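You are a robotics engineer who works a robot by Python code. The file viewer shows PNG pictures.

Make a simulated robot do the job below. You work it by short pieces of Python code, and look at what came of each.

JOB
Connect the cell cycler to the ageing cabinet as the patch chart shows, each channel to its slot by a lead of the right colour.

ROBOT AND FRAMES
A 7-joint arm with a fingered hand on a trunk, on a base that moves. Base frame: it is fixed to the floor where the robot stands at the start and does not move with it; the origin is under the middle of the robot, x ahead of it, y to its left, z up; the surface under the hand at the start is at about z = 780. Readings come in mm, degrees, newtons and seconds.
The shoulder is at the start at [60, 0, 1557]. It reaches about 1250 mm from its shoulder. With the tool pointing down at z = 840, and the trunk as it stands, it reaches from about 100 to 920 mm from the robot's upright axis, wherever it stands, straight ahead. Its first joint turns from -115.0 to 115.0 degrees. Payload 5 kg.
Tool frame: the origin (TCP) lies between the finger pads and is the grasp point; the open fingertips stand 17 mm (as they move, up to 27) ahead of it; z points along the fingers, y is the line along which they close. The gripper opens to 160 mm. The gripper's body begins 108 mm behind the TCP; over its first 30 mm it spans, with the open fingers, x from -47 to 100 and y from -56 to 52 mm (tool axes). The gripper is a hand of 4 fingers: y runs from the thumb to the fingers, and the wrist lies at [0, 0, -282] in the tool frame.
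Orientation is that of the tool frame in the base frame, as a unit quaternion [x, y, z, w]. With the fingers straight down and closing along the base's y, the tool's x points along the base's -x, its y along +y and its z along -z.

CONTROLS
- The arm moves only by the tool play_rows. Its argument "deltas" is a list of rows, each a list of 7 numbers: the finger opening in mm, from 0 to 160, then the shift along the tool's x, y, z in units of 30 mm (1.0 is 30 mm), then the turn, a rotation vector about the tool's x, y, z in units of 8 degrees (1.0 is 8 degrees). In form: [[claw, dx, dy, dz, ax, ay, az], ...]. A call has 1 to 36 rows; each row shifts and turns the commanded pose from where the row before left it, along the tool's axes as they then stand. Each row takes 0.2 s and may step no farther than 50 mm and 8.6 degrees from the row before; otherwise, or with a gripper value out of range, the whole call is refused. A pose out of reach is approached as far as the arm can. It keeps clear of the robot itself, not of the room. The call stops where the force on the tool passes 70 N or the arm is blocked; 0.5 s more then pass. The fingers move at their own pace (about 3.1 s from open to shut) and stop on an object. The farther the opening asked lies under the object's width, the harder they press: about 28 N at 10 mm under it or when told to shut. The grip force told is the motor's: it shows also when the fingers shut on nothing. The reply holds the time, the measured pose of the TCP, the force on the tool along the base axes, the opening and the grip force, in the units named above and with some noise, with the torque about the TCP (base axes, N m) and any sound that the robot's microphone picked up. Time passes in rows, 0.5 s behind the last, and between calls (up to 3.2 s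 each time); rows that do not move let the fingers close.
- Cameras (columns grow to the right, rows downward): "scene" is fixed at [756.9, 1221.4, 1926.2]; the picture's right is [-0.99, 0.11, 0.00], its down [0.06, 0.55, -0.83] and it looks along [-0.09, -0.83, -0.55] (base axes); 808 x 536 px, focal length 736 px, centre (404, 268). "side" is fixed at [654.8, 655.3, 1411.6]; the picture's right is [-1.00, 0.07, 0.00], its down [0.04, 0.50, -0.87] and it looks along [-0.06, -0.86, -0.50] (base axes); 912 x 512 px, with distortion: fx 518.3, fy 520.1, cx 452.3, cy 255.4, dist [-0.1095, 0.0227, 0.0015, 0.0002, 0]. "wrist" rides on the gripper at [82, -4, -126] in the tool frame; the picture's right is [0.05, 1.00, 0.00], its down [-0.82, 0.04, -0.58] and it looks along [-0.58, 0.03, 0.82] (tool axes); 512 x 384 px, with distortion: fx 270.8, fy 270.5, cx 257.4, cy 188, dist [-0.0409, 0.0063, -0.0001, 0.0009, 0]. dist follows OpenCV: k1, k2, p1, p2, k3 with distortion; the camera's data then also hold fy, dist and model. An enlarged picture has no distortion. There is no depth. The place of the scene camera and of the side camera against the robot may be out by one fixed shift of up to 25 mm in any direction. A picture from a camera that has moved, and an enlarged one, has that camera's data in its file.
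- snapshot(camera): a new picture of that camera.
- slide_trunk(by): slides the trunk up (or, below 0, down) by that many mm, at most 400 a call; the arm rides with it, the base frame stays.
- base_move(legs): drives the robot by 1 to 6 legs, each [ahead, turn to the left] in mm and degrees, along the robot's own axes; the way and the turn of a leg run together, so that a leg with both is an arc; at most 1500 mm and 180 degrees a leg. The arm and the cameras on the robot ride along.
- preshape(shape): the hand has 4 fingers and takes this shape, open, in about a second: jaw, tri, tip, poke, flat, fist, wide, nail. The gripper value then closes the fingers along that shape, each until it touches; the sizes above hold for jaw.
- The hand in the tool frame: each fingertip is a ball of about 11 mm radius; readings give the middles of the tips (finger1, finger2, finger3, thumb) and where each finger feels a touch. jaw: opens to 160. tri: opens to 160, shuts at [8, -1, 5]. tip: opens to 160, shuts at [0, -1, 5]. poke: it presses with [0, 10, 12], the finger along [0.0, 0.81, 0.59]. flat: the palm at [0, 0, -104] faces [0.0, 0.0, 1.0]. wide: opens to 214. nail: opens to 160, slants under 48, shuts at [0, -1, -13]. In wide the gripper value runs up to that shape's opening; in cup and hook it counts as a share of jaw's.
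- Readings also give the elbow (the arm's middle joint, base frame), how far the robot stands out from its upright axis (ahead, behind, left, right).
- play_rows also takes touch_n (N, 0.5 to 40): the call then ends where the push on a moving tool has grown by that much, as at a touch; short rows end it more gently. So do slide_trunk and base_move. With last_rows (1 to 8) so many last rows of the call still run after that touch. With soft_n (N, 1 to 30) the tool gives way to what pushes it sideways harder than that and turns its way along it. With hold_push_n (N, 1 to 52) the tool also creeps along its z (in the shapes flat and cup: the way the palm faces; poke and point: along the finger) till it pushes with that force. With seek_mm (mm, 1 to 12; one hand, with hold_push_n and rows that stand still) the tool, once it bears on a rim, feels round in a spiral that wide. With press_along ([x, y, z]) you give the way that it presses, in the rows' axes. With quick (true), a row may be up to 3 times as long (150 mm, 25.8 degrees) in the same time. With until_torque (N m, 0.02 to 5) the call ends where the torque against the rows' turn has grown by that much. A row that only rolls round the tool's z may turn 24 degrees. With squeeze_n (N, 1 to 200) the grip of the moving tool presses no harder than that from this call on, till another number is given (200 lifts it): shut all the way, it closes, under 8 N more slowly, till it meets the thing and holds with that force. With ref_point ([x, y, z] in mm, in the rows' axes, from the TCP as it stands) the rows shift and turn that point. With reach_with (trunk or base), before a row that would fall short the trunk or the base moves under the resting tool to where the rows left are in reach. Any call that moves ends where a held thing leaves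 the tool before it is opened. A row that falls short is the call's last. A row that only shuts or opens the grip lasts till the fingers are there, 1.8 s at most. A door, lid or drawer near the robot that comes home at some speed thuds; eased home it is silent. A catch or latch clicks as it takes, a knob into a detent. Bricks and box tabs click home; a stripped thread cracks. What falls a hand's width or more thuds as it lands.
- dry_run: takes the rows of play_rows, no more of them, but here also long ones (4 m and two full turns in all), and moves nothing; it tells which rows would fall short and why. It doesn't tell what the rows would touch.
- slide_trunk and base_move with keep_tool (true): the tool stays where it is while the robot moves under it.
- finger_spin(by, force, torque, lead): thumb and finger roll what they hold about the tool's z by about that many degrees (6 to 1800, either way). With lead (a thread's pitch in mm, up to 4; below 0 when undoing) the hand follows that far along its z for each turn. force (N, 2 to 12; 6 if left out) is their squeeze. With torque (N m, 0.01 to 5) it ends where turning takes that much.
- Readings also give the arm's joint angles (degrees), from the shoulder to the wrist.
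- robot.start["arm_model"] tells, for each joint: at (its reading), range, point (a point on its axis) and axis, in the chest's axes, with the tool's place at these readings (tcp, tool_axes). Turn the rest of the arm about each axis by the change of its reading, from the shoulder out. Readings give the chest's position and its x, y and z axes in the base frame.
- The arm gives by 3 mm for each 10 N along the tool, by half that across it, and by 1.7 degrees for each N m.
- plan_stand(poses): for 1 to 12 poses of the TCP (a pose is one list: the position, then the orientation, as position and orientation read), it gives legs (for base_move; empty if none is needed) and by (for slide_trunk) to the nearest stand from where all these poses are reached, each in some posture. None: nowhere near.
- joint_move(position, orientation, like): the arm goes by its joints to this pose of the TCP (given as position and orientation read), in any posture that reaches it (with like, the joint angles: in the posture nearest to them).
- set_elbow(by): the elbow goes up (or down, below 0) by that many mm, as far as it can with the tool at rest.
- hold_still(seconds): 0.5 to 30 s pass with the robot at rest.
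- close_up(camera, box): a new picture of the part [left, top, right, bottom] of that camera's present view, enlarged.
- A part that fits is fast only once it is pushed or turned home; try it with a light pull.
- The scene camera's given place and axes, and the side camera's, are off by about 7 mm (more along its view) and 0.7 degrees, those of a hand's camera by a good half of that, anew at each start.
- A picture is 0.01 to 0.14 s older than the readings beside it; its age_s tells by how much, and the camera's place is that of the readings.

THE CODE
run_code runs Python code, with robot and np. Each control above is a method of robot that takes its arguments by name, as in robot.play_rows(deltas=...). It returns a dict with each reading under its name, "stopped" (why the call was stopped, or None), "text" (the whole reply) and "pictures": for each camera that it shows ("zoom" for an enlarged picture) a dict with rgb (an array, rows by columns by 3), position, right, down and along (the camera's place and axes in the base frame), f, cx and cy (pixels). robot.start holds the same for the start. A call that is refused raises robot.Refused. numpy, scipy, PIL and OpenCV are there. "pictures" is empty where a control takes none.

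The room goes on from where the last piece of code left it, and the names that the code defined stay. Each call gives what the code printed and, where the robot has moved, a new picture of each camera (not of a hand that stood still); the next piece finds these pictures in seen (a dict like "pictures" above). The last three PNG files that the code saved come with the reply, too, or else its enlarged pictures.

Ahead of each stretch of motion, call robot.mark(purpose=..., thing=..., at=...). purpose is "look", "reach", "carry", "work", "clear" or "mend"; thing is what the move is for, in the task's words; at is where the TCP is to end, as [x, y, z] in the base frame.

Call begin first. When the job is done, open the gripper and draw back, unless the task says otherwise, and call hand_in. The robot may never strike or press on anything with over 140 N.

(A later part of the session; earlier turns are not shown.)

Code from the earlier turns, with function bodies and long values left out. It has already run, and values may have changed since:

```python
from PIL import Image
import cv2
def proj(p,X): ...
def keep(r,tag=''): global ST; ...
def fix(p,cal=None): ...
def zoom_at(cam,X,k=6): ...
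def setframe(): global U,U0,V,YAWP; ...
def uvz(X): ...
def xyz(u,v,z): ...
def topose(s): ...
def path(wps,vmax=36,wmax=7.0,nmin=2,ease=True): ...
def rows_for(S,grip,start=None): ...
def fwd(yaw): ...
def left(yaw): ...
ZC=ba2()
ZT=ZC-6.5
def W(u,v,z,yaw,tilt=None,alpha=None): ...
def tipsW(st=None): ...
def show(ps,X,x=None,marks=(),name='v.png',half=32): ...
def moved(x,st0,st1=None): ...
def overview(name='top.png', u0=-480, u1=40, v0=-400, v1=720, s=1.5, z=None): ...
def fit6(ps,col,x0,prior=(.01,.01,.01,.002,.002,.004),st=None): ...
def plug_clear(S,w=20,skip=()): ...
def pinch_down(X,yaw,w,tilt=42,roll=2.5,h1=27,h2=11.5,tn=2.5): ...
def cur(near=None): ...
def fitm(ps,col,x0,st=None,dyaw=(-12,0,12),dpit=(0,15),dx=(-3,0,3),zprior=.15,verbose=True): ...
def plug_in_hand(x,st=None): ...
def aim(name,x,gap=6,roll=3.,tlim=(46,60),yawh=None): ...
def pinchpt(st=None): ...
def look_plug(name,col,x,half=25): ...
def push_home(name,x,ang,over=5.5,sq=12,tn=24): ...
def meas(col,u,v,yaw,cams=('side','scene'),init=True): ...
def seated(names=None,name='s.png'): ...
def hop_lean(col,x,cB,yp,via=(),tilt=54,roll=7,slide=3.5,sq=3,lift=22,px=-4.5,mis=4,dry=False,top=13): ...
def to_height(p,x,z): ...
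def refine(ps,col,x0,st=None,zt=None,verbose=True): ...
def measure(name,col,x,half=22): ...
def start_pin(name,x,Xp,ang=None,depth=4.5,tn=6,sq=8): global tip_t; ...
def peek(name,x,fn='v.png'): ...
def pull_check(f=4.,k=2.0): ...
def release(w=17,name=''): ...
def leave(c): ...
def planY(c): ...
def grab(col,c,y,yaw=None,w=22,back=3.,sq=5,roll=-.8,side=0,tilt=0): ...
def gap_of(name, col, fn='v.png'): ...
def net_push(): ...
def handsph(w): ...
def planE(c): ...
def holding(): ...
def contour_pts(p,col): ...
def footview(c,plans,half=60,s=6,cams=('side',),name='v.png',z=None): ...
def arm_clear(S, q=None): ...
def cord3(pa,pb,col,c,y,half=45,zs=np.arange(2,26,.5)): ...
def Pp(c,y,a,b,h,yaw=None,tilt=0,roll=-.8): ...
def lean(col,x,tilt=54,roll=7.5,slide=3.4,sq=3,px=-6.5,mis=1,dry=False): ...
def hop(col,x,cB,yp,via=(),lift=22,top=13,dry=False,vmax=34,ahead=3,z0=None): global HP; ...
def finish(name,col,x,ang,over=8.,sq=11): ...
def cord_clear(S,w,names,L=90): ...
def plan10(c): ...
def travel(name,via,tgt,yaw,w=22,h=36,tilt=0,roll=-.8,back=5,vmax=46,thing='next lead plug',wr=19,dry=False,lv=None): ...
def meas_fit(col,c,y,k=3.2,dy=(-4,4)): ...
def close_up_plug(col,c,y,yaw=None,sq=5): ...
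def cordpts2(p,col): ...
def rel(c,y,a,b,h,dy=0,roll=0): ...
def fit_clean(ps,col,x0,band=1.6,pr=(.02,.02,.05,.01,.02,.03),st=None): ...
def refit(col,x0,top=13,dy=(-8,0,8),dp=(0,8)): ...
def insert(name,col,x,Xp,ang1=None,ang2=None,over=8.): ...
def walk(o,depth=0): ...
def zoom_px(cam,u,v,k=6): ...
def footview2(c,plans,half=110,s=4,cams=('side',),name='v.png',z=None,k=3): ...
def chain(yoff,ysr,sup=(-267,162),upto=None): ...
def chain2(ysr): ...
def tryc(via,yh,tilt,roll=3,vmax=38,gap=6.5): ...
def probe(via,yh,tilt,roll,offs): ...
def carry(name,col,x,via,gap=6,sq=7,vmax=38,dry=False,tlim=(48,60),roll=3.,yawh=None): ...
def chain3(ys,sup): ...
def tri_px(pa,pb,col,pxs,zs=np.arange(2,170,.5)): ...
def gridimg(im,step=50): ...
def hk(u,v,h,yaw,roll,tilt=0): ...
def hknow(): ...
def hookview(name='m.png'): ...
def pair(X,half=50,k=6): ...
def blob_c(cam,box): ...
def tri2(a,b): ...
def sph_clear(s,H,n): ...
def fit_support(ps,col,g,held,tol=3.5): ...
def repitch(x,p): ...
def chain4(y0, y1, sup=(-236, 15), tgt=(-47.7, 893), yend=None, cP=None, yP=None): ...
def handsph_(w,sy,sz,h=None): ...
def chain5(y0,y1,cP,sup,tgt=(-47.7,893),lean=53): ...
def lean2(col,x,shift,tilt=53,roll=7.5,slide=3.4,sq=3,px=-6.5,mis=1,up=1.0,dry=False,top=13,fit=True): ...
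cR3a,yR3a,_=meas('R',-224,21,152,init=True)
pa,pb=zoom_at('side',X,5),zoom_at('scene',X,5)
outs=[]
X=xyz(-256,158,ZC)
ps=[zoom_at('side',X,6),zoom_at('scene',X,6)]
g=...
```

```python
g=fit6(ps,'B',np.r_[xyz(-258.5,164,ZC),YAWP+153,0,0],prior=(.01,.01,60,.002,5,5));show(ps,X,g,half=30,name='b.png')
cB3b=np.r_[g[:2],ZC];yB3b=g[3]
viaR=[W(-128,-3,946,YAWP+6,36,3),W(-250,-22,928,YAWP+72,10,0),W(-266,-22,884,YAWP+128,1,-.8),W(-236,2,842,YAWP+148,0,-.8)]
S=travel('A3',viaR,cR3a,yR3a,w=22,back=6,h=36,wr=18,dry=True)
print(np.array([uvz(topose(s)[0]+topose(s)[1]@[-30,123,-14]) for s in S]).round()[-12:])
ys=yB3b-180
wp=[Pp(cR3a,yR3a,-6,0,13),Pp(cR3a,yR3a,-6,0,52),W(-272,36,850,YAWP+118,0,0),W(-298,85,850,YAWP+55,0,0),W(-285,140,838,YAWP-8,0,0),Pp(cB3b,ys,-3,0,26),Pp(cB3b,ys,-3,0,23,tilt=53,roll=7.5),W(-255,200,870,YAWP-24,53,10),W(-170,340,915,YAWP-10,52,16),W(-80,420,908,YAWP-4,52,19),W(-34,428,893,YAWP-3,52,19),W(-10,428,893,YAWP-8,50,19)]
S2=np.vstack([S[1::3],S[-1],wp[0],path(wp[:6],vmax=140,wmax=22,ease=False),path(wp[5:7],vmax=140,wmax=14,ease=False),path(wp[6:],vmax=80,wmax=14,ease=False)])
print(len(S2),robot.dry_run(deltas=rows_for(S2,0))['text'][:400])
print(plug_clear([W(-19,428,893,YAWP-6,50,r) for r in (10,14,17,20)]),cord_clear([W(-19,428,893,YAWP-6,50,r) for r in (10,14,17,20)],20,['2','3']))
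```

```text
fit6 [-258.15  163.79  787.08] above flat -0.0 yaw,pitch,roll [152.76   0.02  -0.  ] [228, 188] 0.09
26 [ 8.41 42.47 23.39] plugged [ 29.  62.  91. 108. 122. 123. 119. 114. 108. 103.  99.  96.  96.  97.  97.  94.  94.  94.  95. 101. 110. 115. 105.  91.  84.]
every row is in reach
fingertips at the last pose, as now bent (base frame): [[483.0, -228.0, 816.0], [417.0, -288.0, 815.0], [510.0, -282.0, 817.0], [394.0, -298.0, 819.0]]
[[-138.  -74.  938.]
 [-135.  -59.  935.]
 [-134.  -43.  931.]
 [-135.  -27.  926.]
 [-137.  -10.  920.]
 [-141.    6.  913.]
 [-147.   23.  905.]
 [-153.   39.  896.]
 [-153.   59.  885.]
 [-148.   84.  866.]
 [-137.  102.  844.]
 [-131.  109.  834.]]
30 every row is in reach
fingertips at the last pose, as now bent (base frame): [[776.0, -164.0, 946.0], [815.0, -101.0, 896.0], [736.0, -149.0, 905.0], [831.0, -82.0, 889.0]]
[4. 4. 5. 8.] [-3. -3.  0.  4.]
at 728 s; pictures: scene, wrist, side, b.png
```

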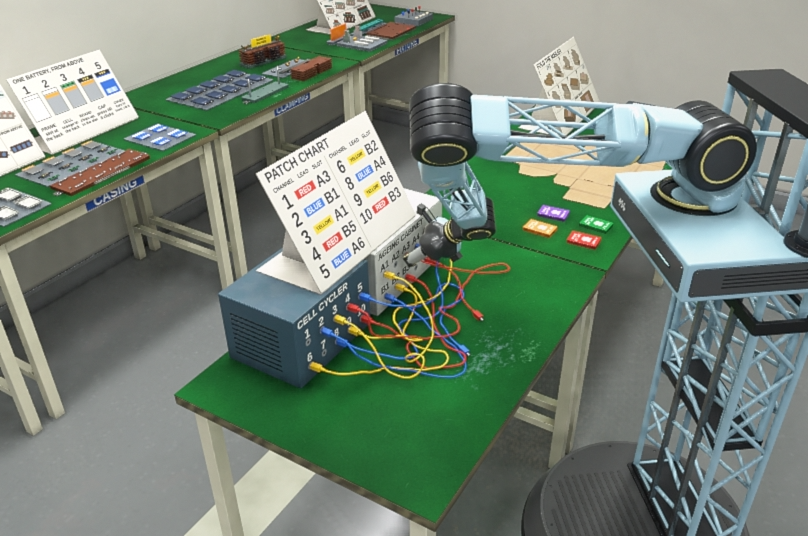

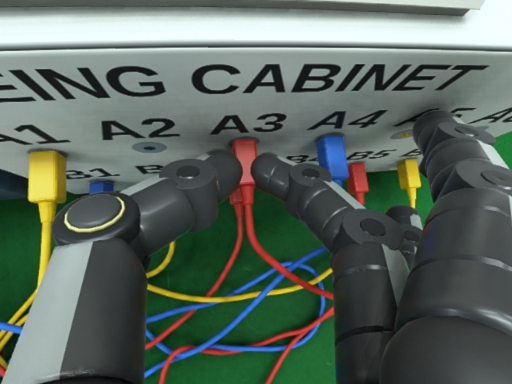

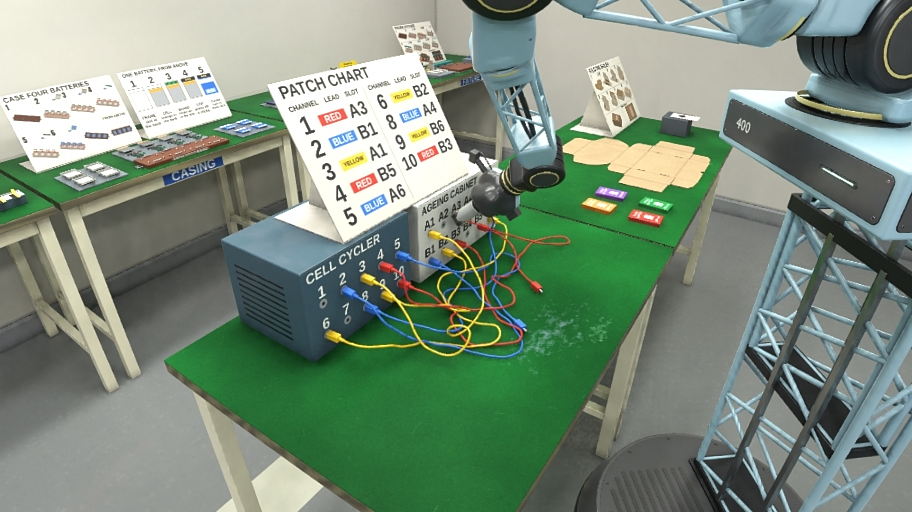

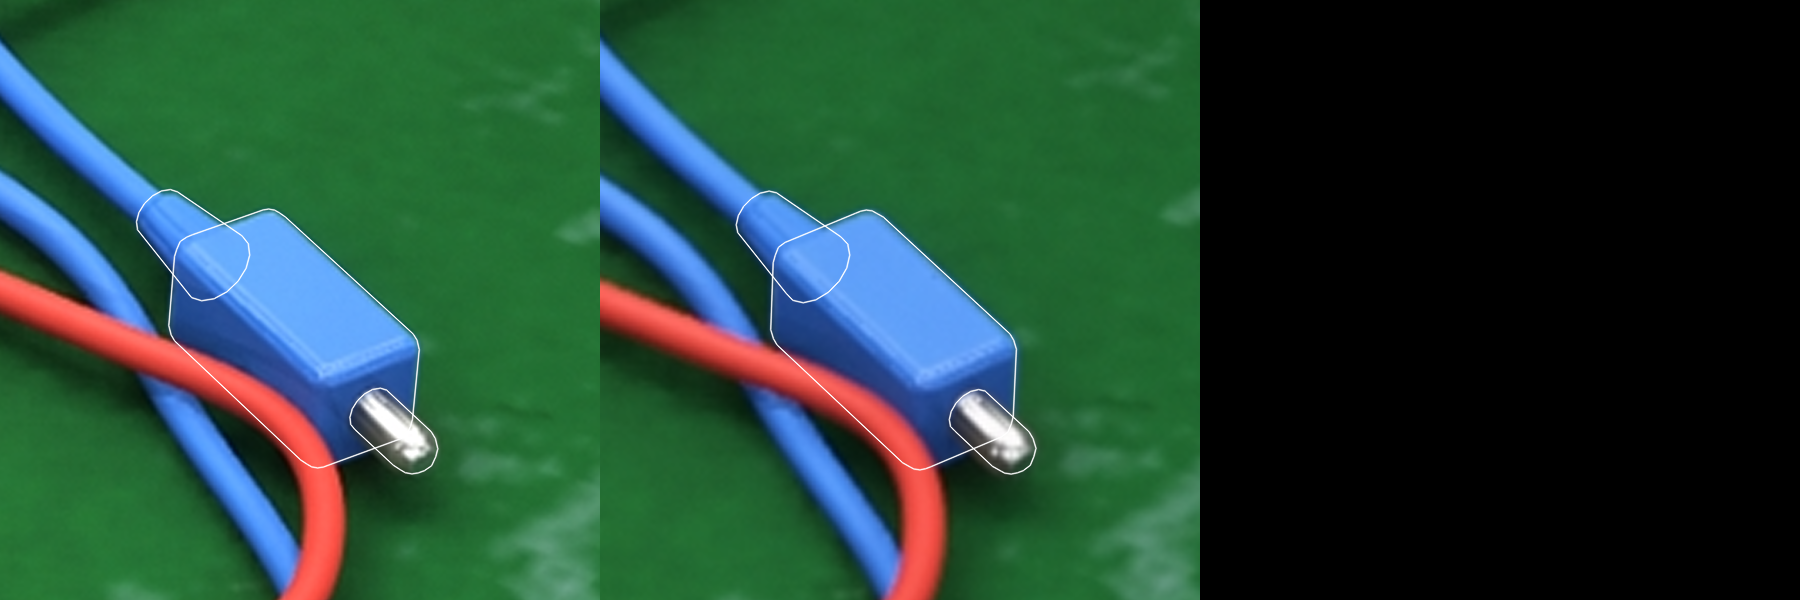

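```python
r=travel('A3',viaR,cR3a,yR3a,w=22,back=6,h=36,wr=18,thing='red lead plug for channel 1')
if r is not None:
    xx,p=meas_fit('R',cR3a,yR3a);print(uvz(xx[:3]),xx[3]-YAWP);show([p,zoom_at('side',cR3a),zoom_at('scene',cR3a)],xx[:3],xx,half=50)
    a=pair(xyz(-165,100,ZT+45),half=90,k=5)
    seated(['A3','A4','A1'])
```

```text
26 [ 8.41 42.47 23.39] plugged [ 29.  62.  91. 108. 122. 123. 119. 114. 108. 103.  99.  96.  96.  97.  97.  94.  94.  94.  95. 101. 110. 115. 105.  91.  84.]
t 729.5 stopped: None | pinch [ 561.64 -425.63  891.06  -45.57   46.89    5.02] uvz [-17.37   5.69 891.06] | F [0.2, -0.1, -0.1] T [0.02, -0.01, 0.0] | w 18.1 0.0 | q [-4.8, 77.9, -40.7, 123.9, -2.7, -49.5, 141.8]
    fingertips: [[30.0, 115.7, -6.8], [-0.1, 18.3, 5.3], [-30.4, 118.5, -10.5], [0.3, -20.5, 3.6]]
    joints allow a turn about the tool's z of: [170.0, -90.0]
t 735.1 stopped: None | pinch [ 408.53 -294.33  815.9   112.02   -0.     -0.83] uvz [-218.78   16.23  815.9 ] | F [0.6, -0.8, -0.7] T [-0.03, 0.0, 0.0] | w 22.1 0.0 | q [-15.5, 93.1, -56.9, 124.2, -67.8, -64.5, 43.3]
    fingertips: [[29.4, 125.0, -15.3], [-0.7, 20.5, 6.3], [-29.7, 125.0, -15.0], [0.4, -23.6, 4.1]]
    joints allow a turn about the tool's z of: [340.0, -90.0]
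refined [-224.29   20.16  787.08] above flat 0.0 yaw,pitch,roll [151.7  -3.5  -0.8] pin score 1.0
[-224.29   20.16  787.08] 151.65277537682013
fit6 [-12.42   4.16 890.15] above flat 103.1 yaw,pitch,roll [ 0.32  1.26 -0.86] [285, 258] 0.081
    A3 centre - hole [-12.5  -0.2  -0.3]
fit6 [-13.06 -47.93 890.41] above flat 103.3 yaw,pitch,roll [-2.6  -1.27  6.65] [271, 245] 0.081
    A4 centre - hole [-13.1  -0.2  -0. ]
fit6 [-12.57 108.11 890.09] above flat 103.0 yaw,pitch,roll [1.73 1.54 5.38] [303, 266] 0.055
    A1 centre - hole [-12.6  -0.5  -0.3]
at 735 s; pictures: scene, wrist, side, v.png, t.png, s.png
```

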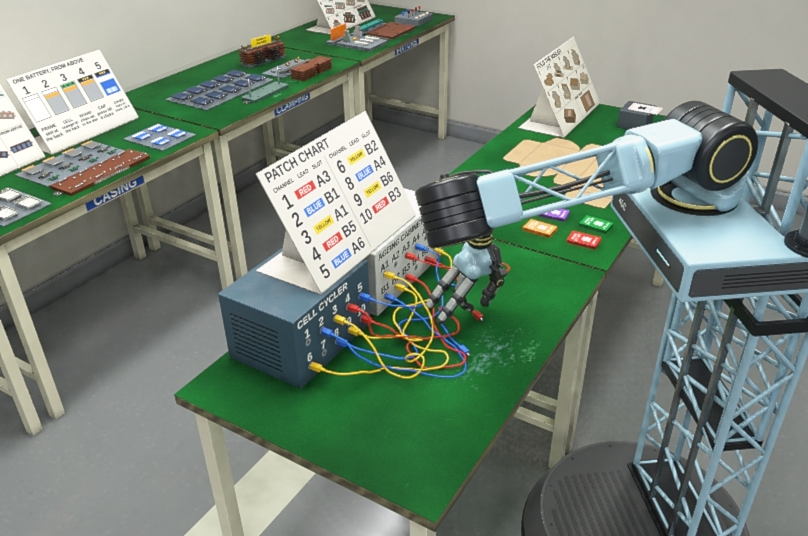

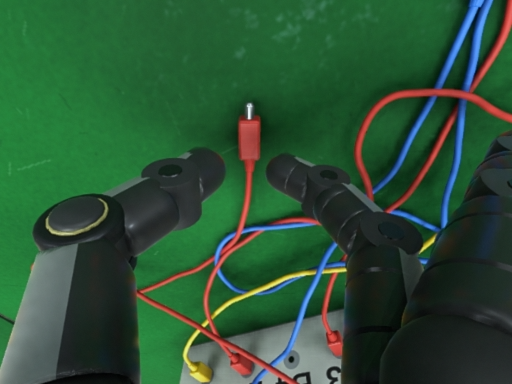

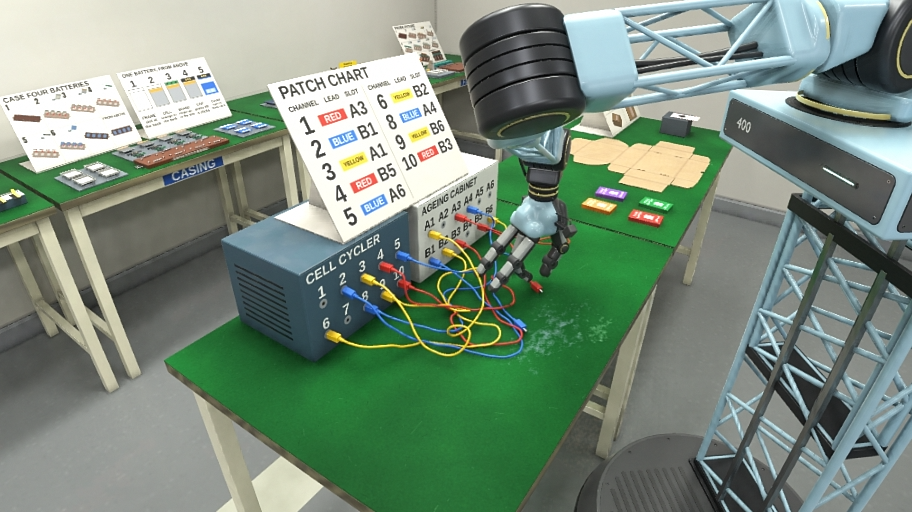

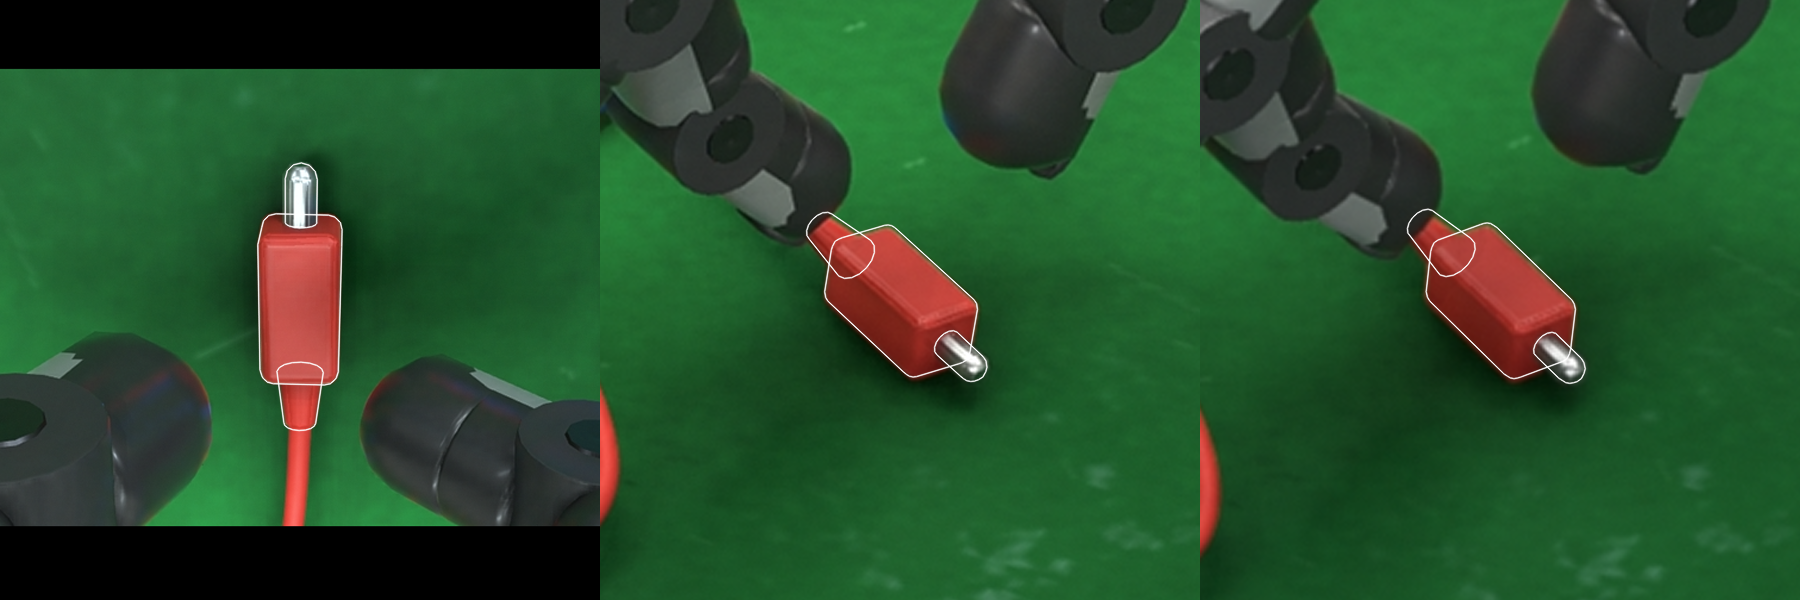

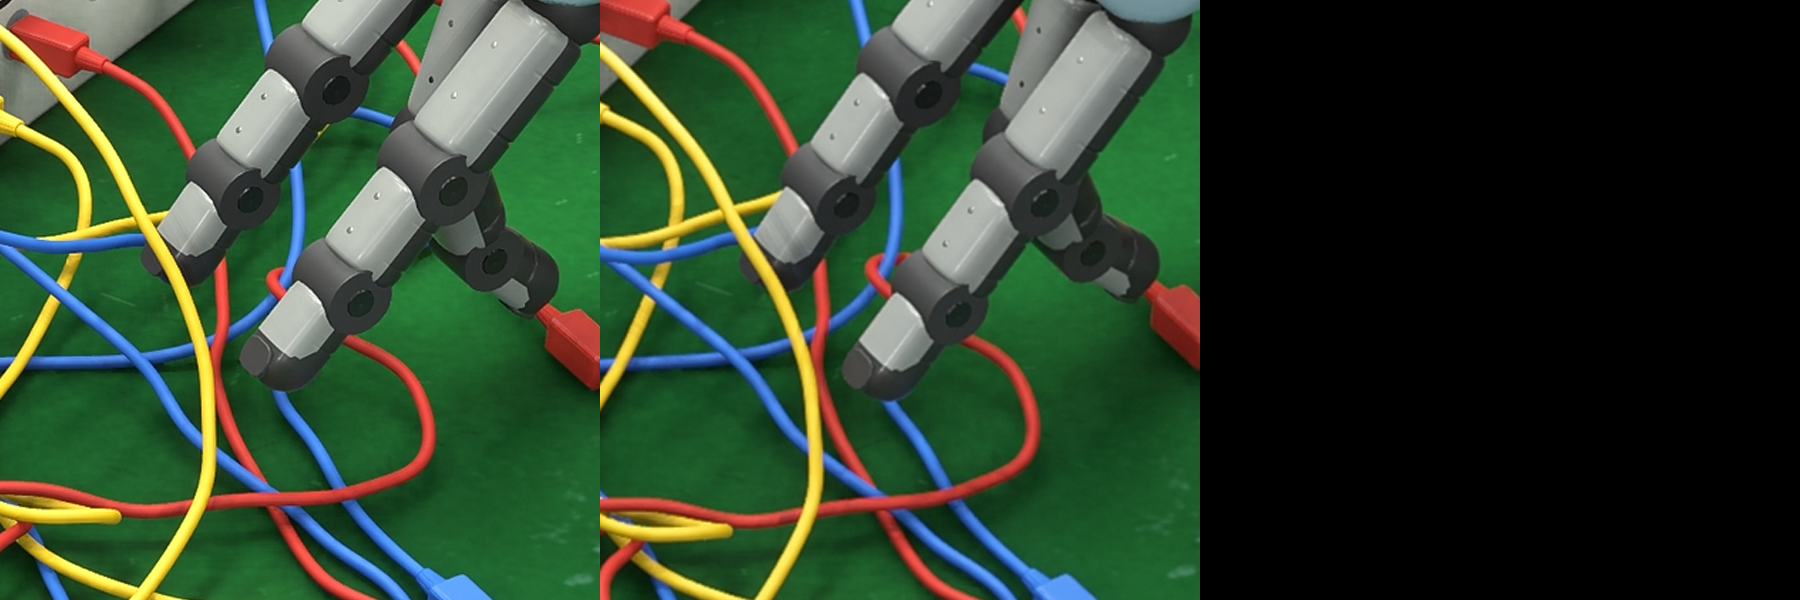

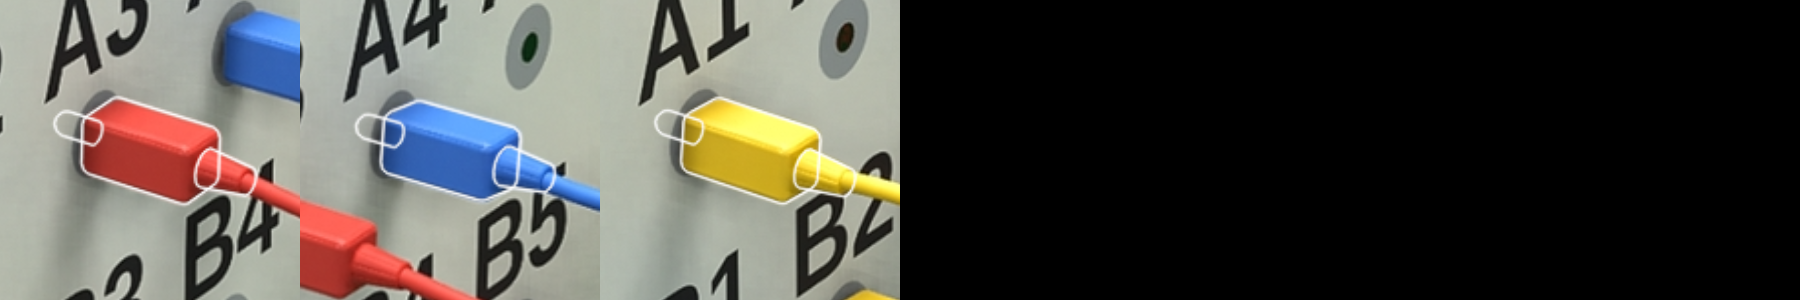

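```python
p=robot.close_up(camera='wrist',box=[170,195,310,300])['pictures']['zoom']
Image.fromarray(p['rgb']).resize((1024,768),Image.BICUBIC).save('z.png')
```

```text
at 735 s; pictures: z.png
```

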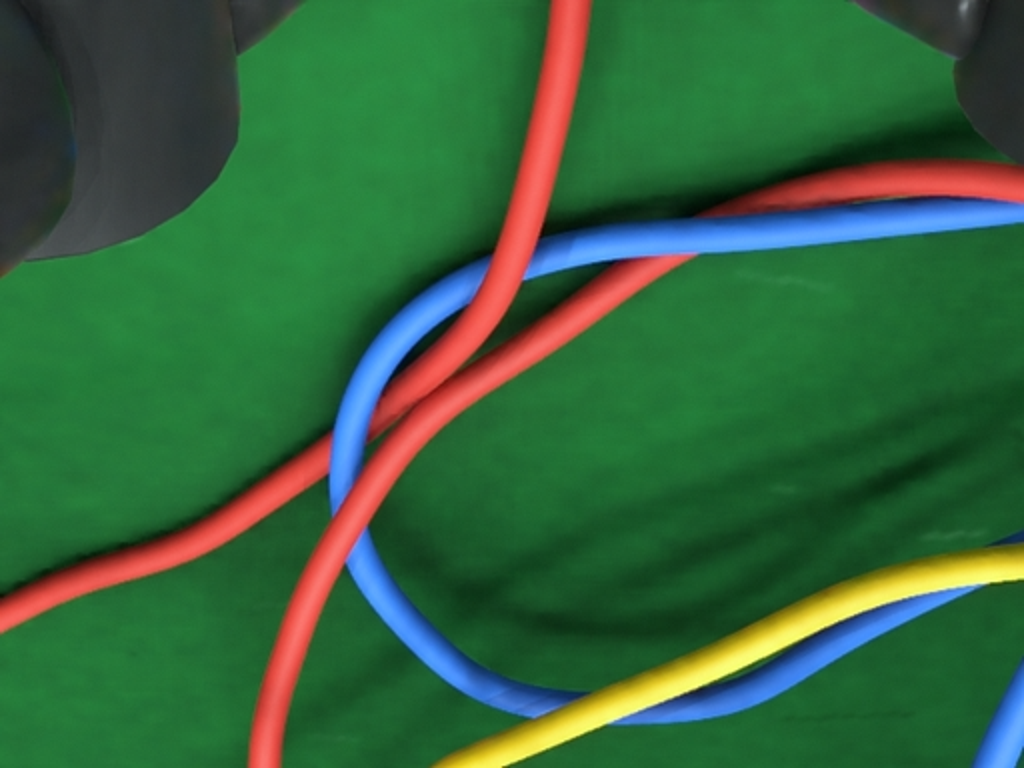

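```python
y=(xx[3]+yR3a)/2;cc=np.r_[(xx[:2]+cR3a[:2])/2,ZC]
r=pinch_down(cc-fwd(y)*5.8,y,22,0,-.8,h1=27,h2=9,tn=2.5)
if (tipsW()[1,2]-ZT)<14:
    xA=close_up_plug('R',cc,y);xA[4:]=0
a=pair(xyz(-165,100,ZT+25),half=90,k=5)
```

```text
t 737.2 stopped: stopped in row 7: the force on the tool changed by as much as was asked; the commanded pose now lies on the row's line, as far along as the tool got | pinch [ 410.75 -291.93  794.3   113.57   -0.12   -0.6 ] uvz [-218.49   19.49  794.3 ] | F [1.6, 0.4, 3.0] T [0.03, -0.09, 0.02] | w 21.6 0.2 | q [-15.4, 94.7, -55.4, 122.8, -65.9, -63.9, 42.2]
    fingertips: [[29.4, 125.0, -15.3], [0.4, 22.1, 6.9], [-29.7, 125.0, -15.0], [0.4, -23.6, 4.1]]
    touch: [-, [1.0, 20.6, 18.8], -, -]
    joints allow a turn about the tool's z of: [340.0, -80.0]
   tip heights [32.84 11.79 32.66 15.07]
t 738.9 stopped: None | pinch [ 409.93 -291.14  792.7   113.51   -0.06   -0.92] uvz [-219.63   19.61  792.7 ] | F [0.7, 0.7, 1.0] T [0.01, 0.01, 0.0] | w 10.6 4.7 | q [-15.4, 94.8, -55.4, 122.8, -65.9, -63.8, 42.2]
    mean force: [-0.1, 0.37, 1.26]
    fingertips: [[30.7, 111.3, -3.9], [-0.3, 15.8, 5.9], [-30.7, 107.4, -3.0], [0.6, -16.4, 3.9]]
    touch: [-, [-0.2, 8.5, 7.3], -, [-0.5, -6.3, 4.0]]
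    joints allow a turn about the tool's z of: [340.0, -80.0]
   tip heights [19.4  11.17 18.62 13.68]
holding True
refined [-224.63   21.94  787.08] above flat 0.0 yaw,pitch,roll [151.4  -1.3   1.3] pin score 1.0
finger, thumb in plug frame [ -5.99 -16.03   4.91] [-4.99 16.18  6.69] mid [-5.49  0.08  5.8 ]
mismatch 0.3
at 739 s; pictures: scene, wrist, side, v.png, t.png
```

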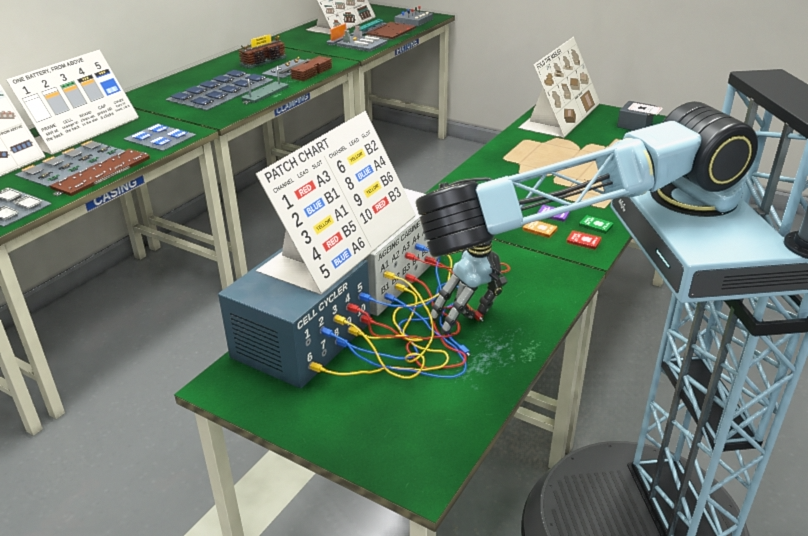

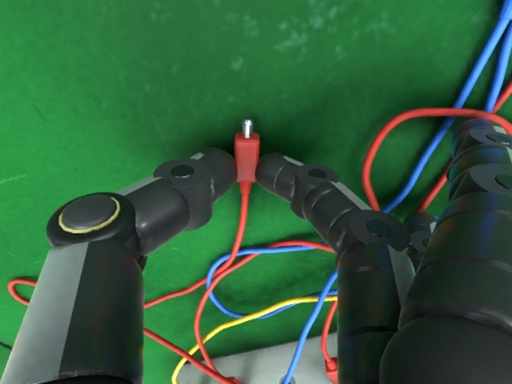

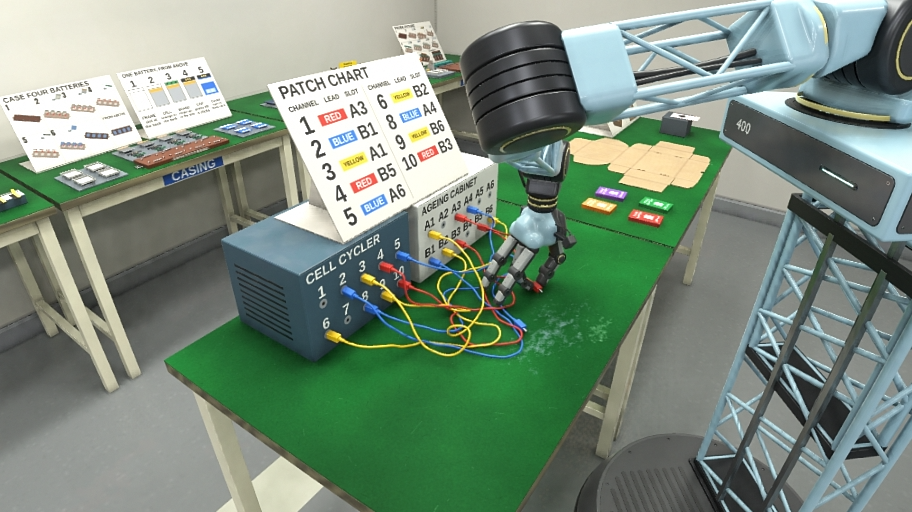

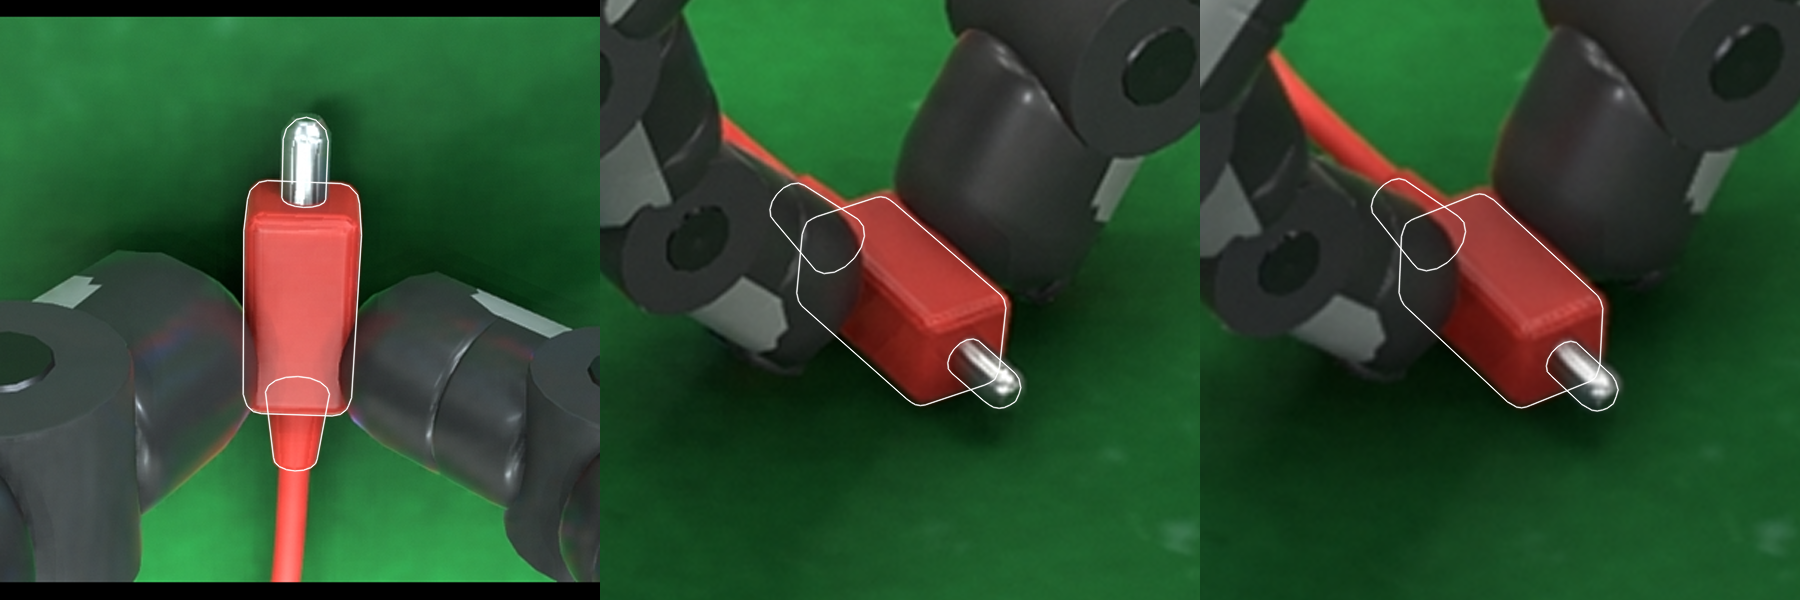

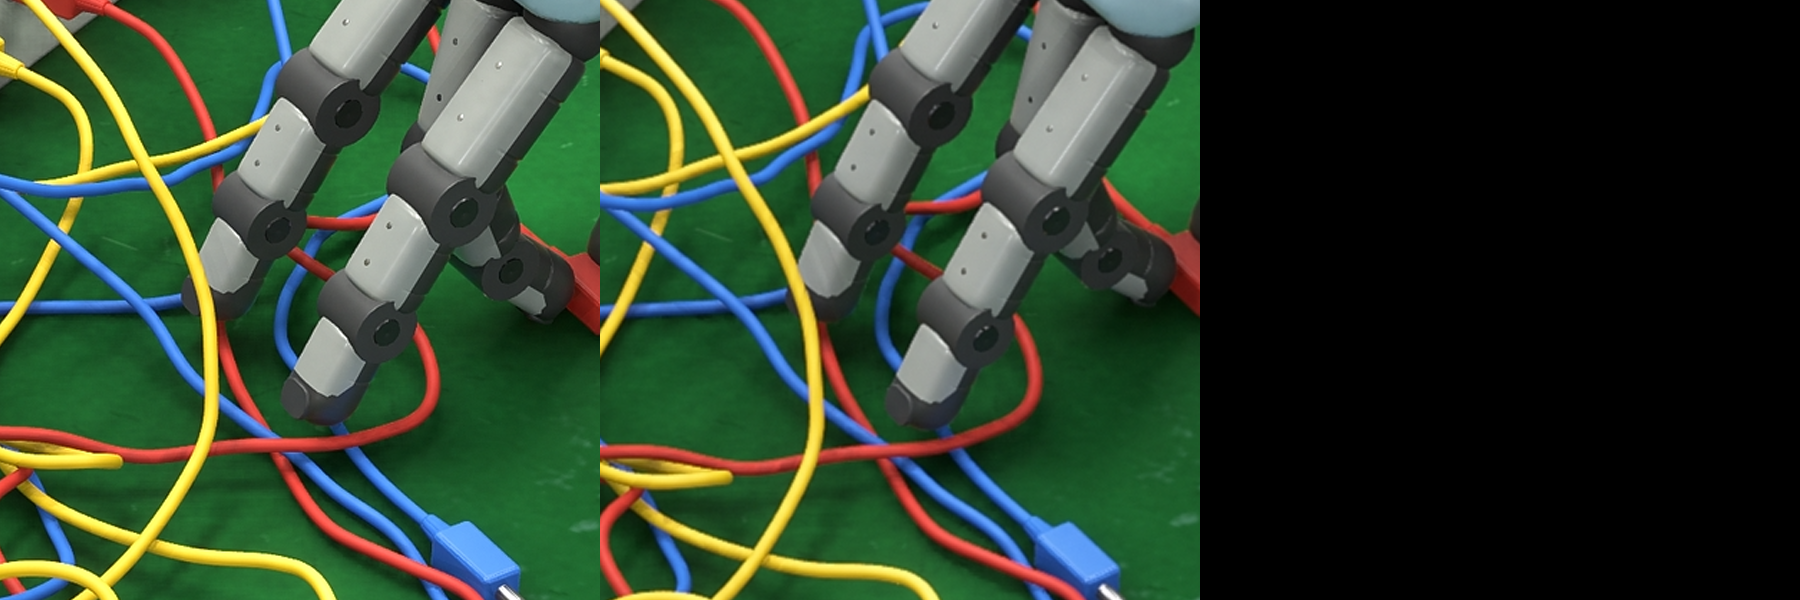

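```python
c=cur(xA[3]);s0=c.copy();s0[2]+=14;s0[5]=0
viaH=[s0,W(-224,18,ZT+48,YAWP+151,0,0),W(-272,36,848,YAWP+120,0,0),W(-300,88,848,YAWP+56,0,0),W(-286,146,836,YAWP-8,0,0)]
sup=cB3b+U*.7+V*1.2
stA=ST
x=hop('R',xA,sup,yB3b-180,via=viaH,ahead=3.5,vmax=24,z0=793.3,top=19)
if x is not None:
    xp=moved(xA,stA);print('predicted',uvz(xp[:3]),xp[3:]-[YAWP,0,0],'T',uvz(HP['T']))
```

```text
rows 28 clear [128.11 166.26   8.87] plugged 93.0
t 744.9 stopped: None | pinch [ 467.13 -151.77  812.4   -64.93   -0.15   -0.45] uvz [-259.39  164.92  812.4 ] | F [0.1, -0.6, 0.2] T [0.02, 0.01, 0.04] | w 10.6 4.8 | q [16.3, 61.5, -4.4, 127.1, -25.9, -9.7, 162.2]
    fingertips: [[30.0, 100.0, 2.1], [-0.3, 15.8, 5.9], [-29.9, 100.1, 2.2], [0.6, -16.4, 3.9]]
    touch: [-, [0.5, 6.8, 5.8], -, [1.3, -6.1, 3.9]]
    joints allow a turn about the tool's z of: [140.0, -360.0]
   tip heights [34.06 31.   34.11 33.25]
refined [-253.67  162.89  806.28] above flat 19.2 yaw,pitch,roll [-23.9  -2.    3.2] pin score 1.0
finger, thumb in plug frame [ -7.46 -15.89   5.95] [-4.73 16.26  6.48] mid [-6.09  0.18  6.22]
off the support (along, left) [0.8 0.4] z err -0.2
predicted [-254.35  162.7   806.77] [-27.03  -0.1   -0.47] T [-254.57  162.95  806.08]
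at 748 s; pictures: scene, wrist, side, v.png
```

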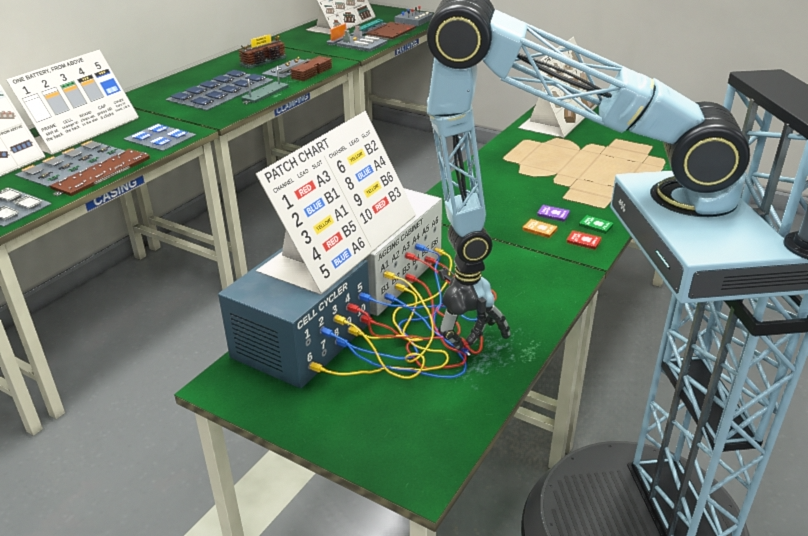

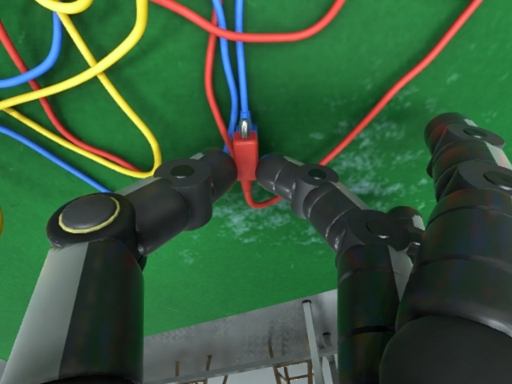

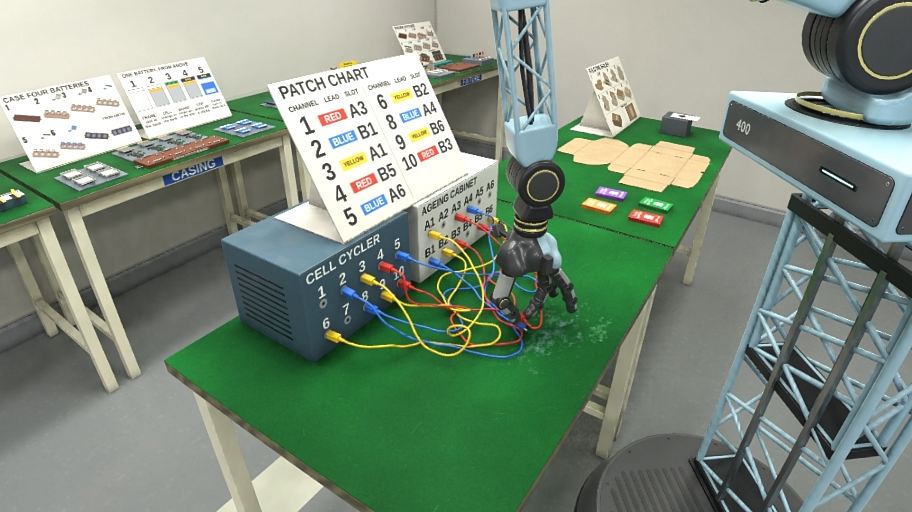

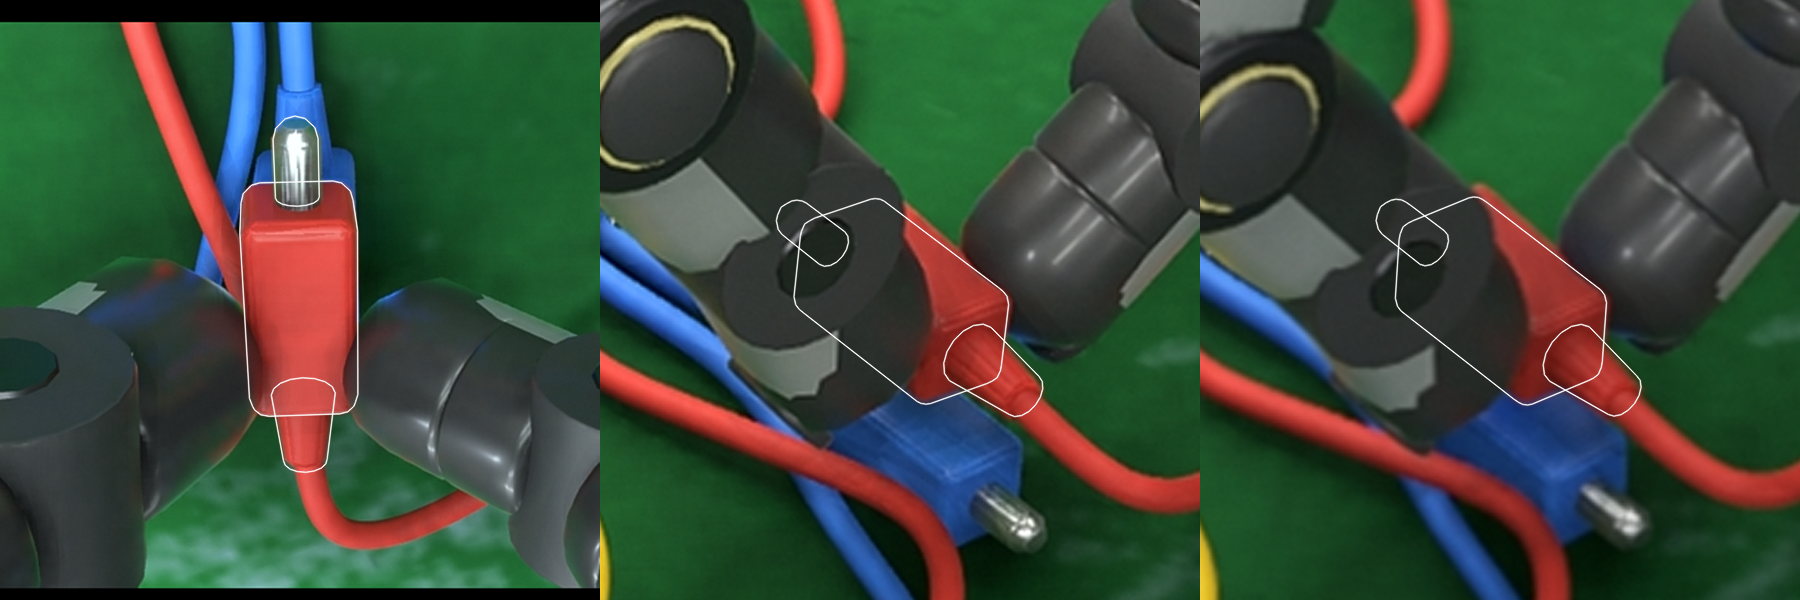

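```python
ps=[zoom_at('wrist',x[:3],3.2)]
sp=fit_support(ps,'B',np.r_[cB3b[:2],ZC,yB3b,0,0]+np.r_[U*.7+V*1.2,0,0,0],x,tol=2.5)
print('support - held (along,left)',(sp[:3]-x[:3])@np.c_[fwd(x[3]),left(x[3])])
overview()
a=pair(xyz(-130,-40,ZT+30),half=130,k=4)
```

```text
support [-256.96  164.34  787.08] 157.42379740655744 [175] 0.09518953651163142
support - held (along,left) [-3.6  -0.01]
at 748 s; pictures: top.png, t.png
```

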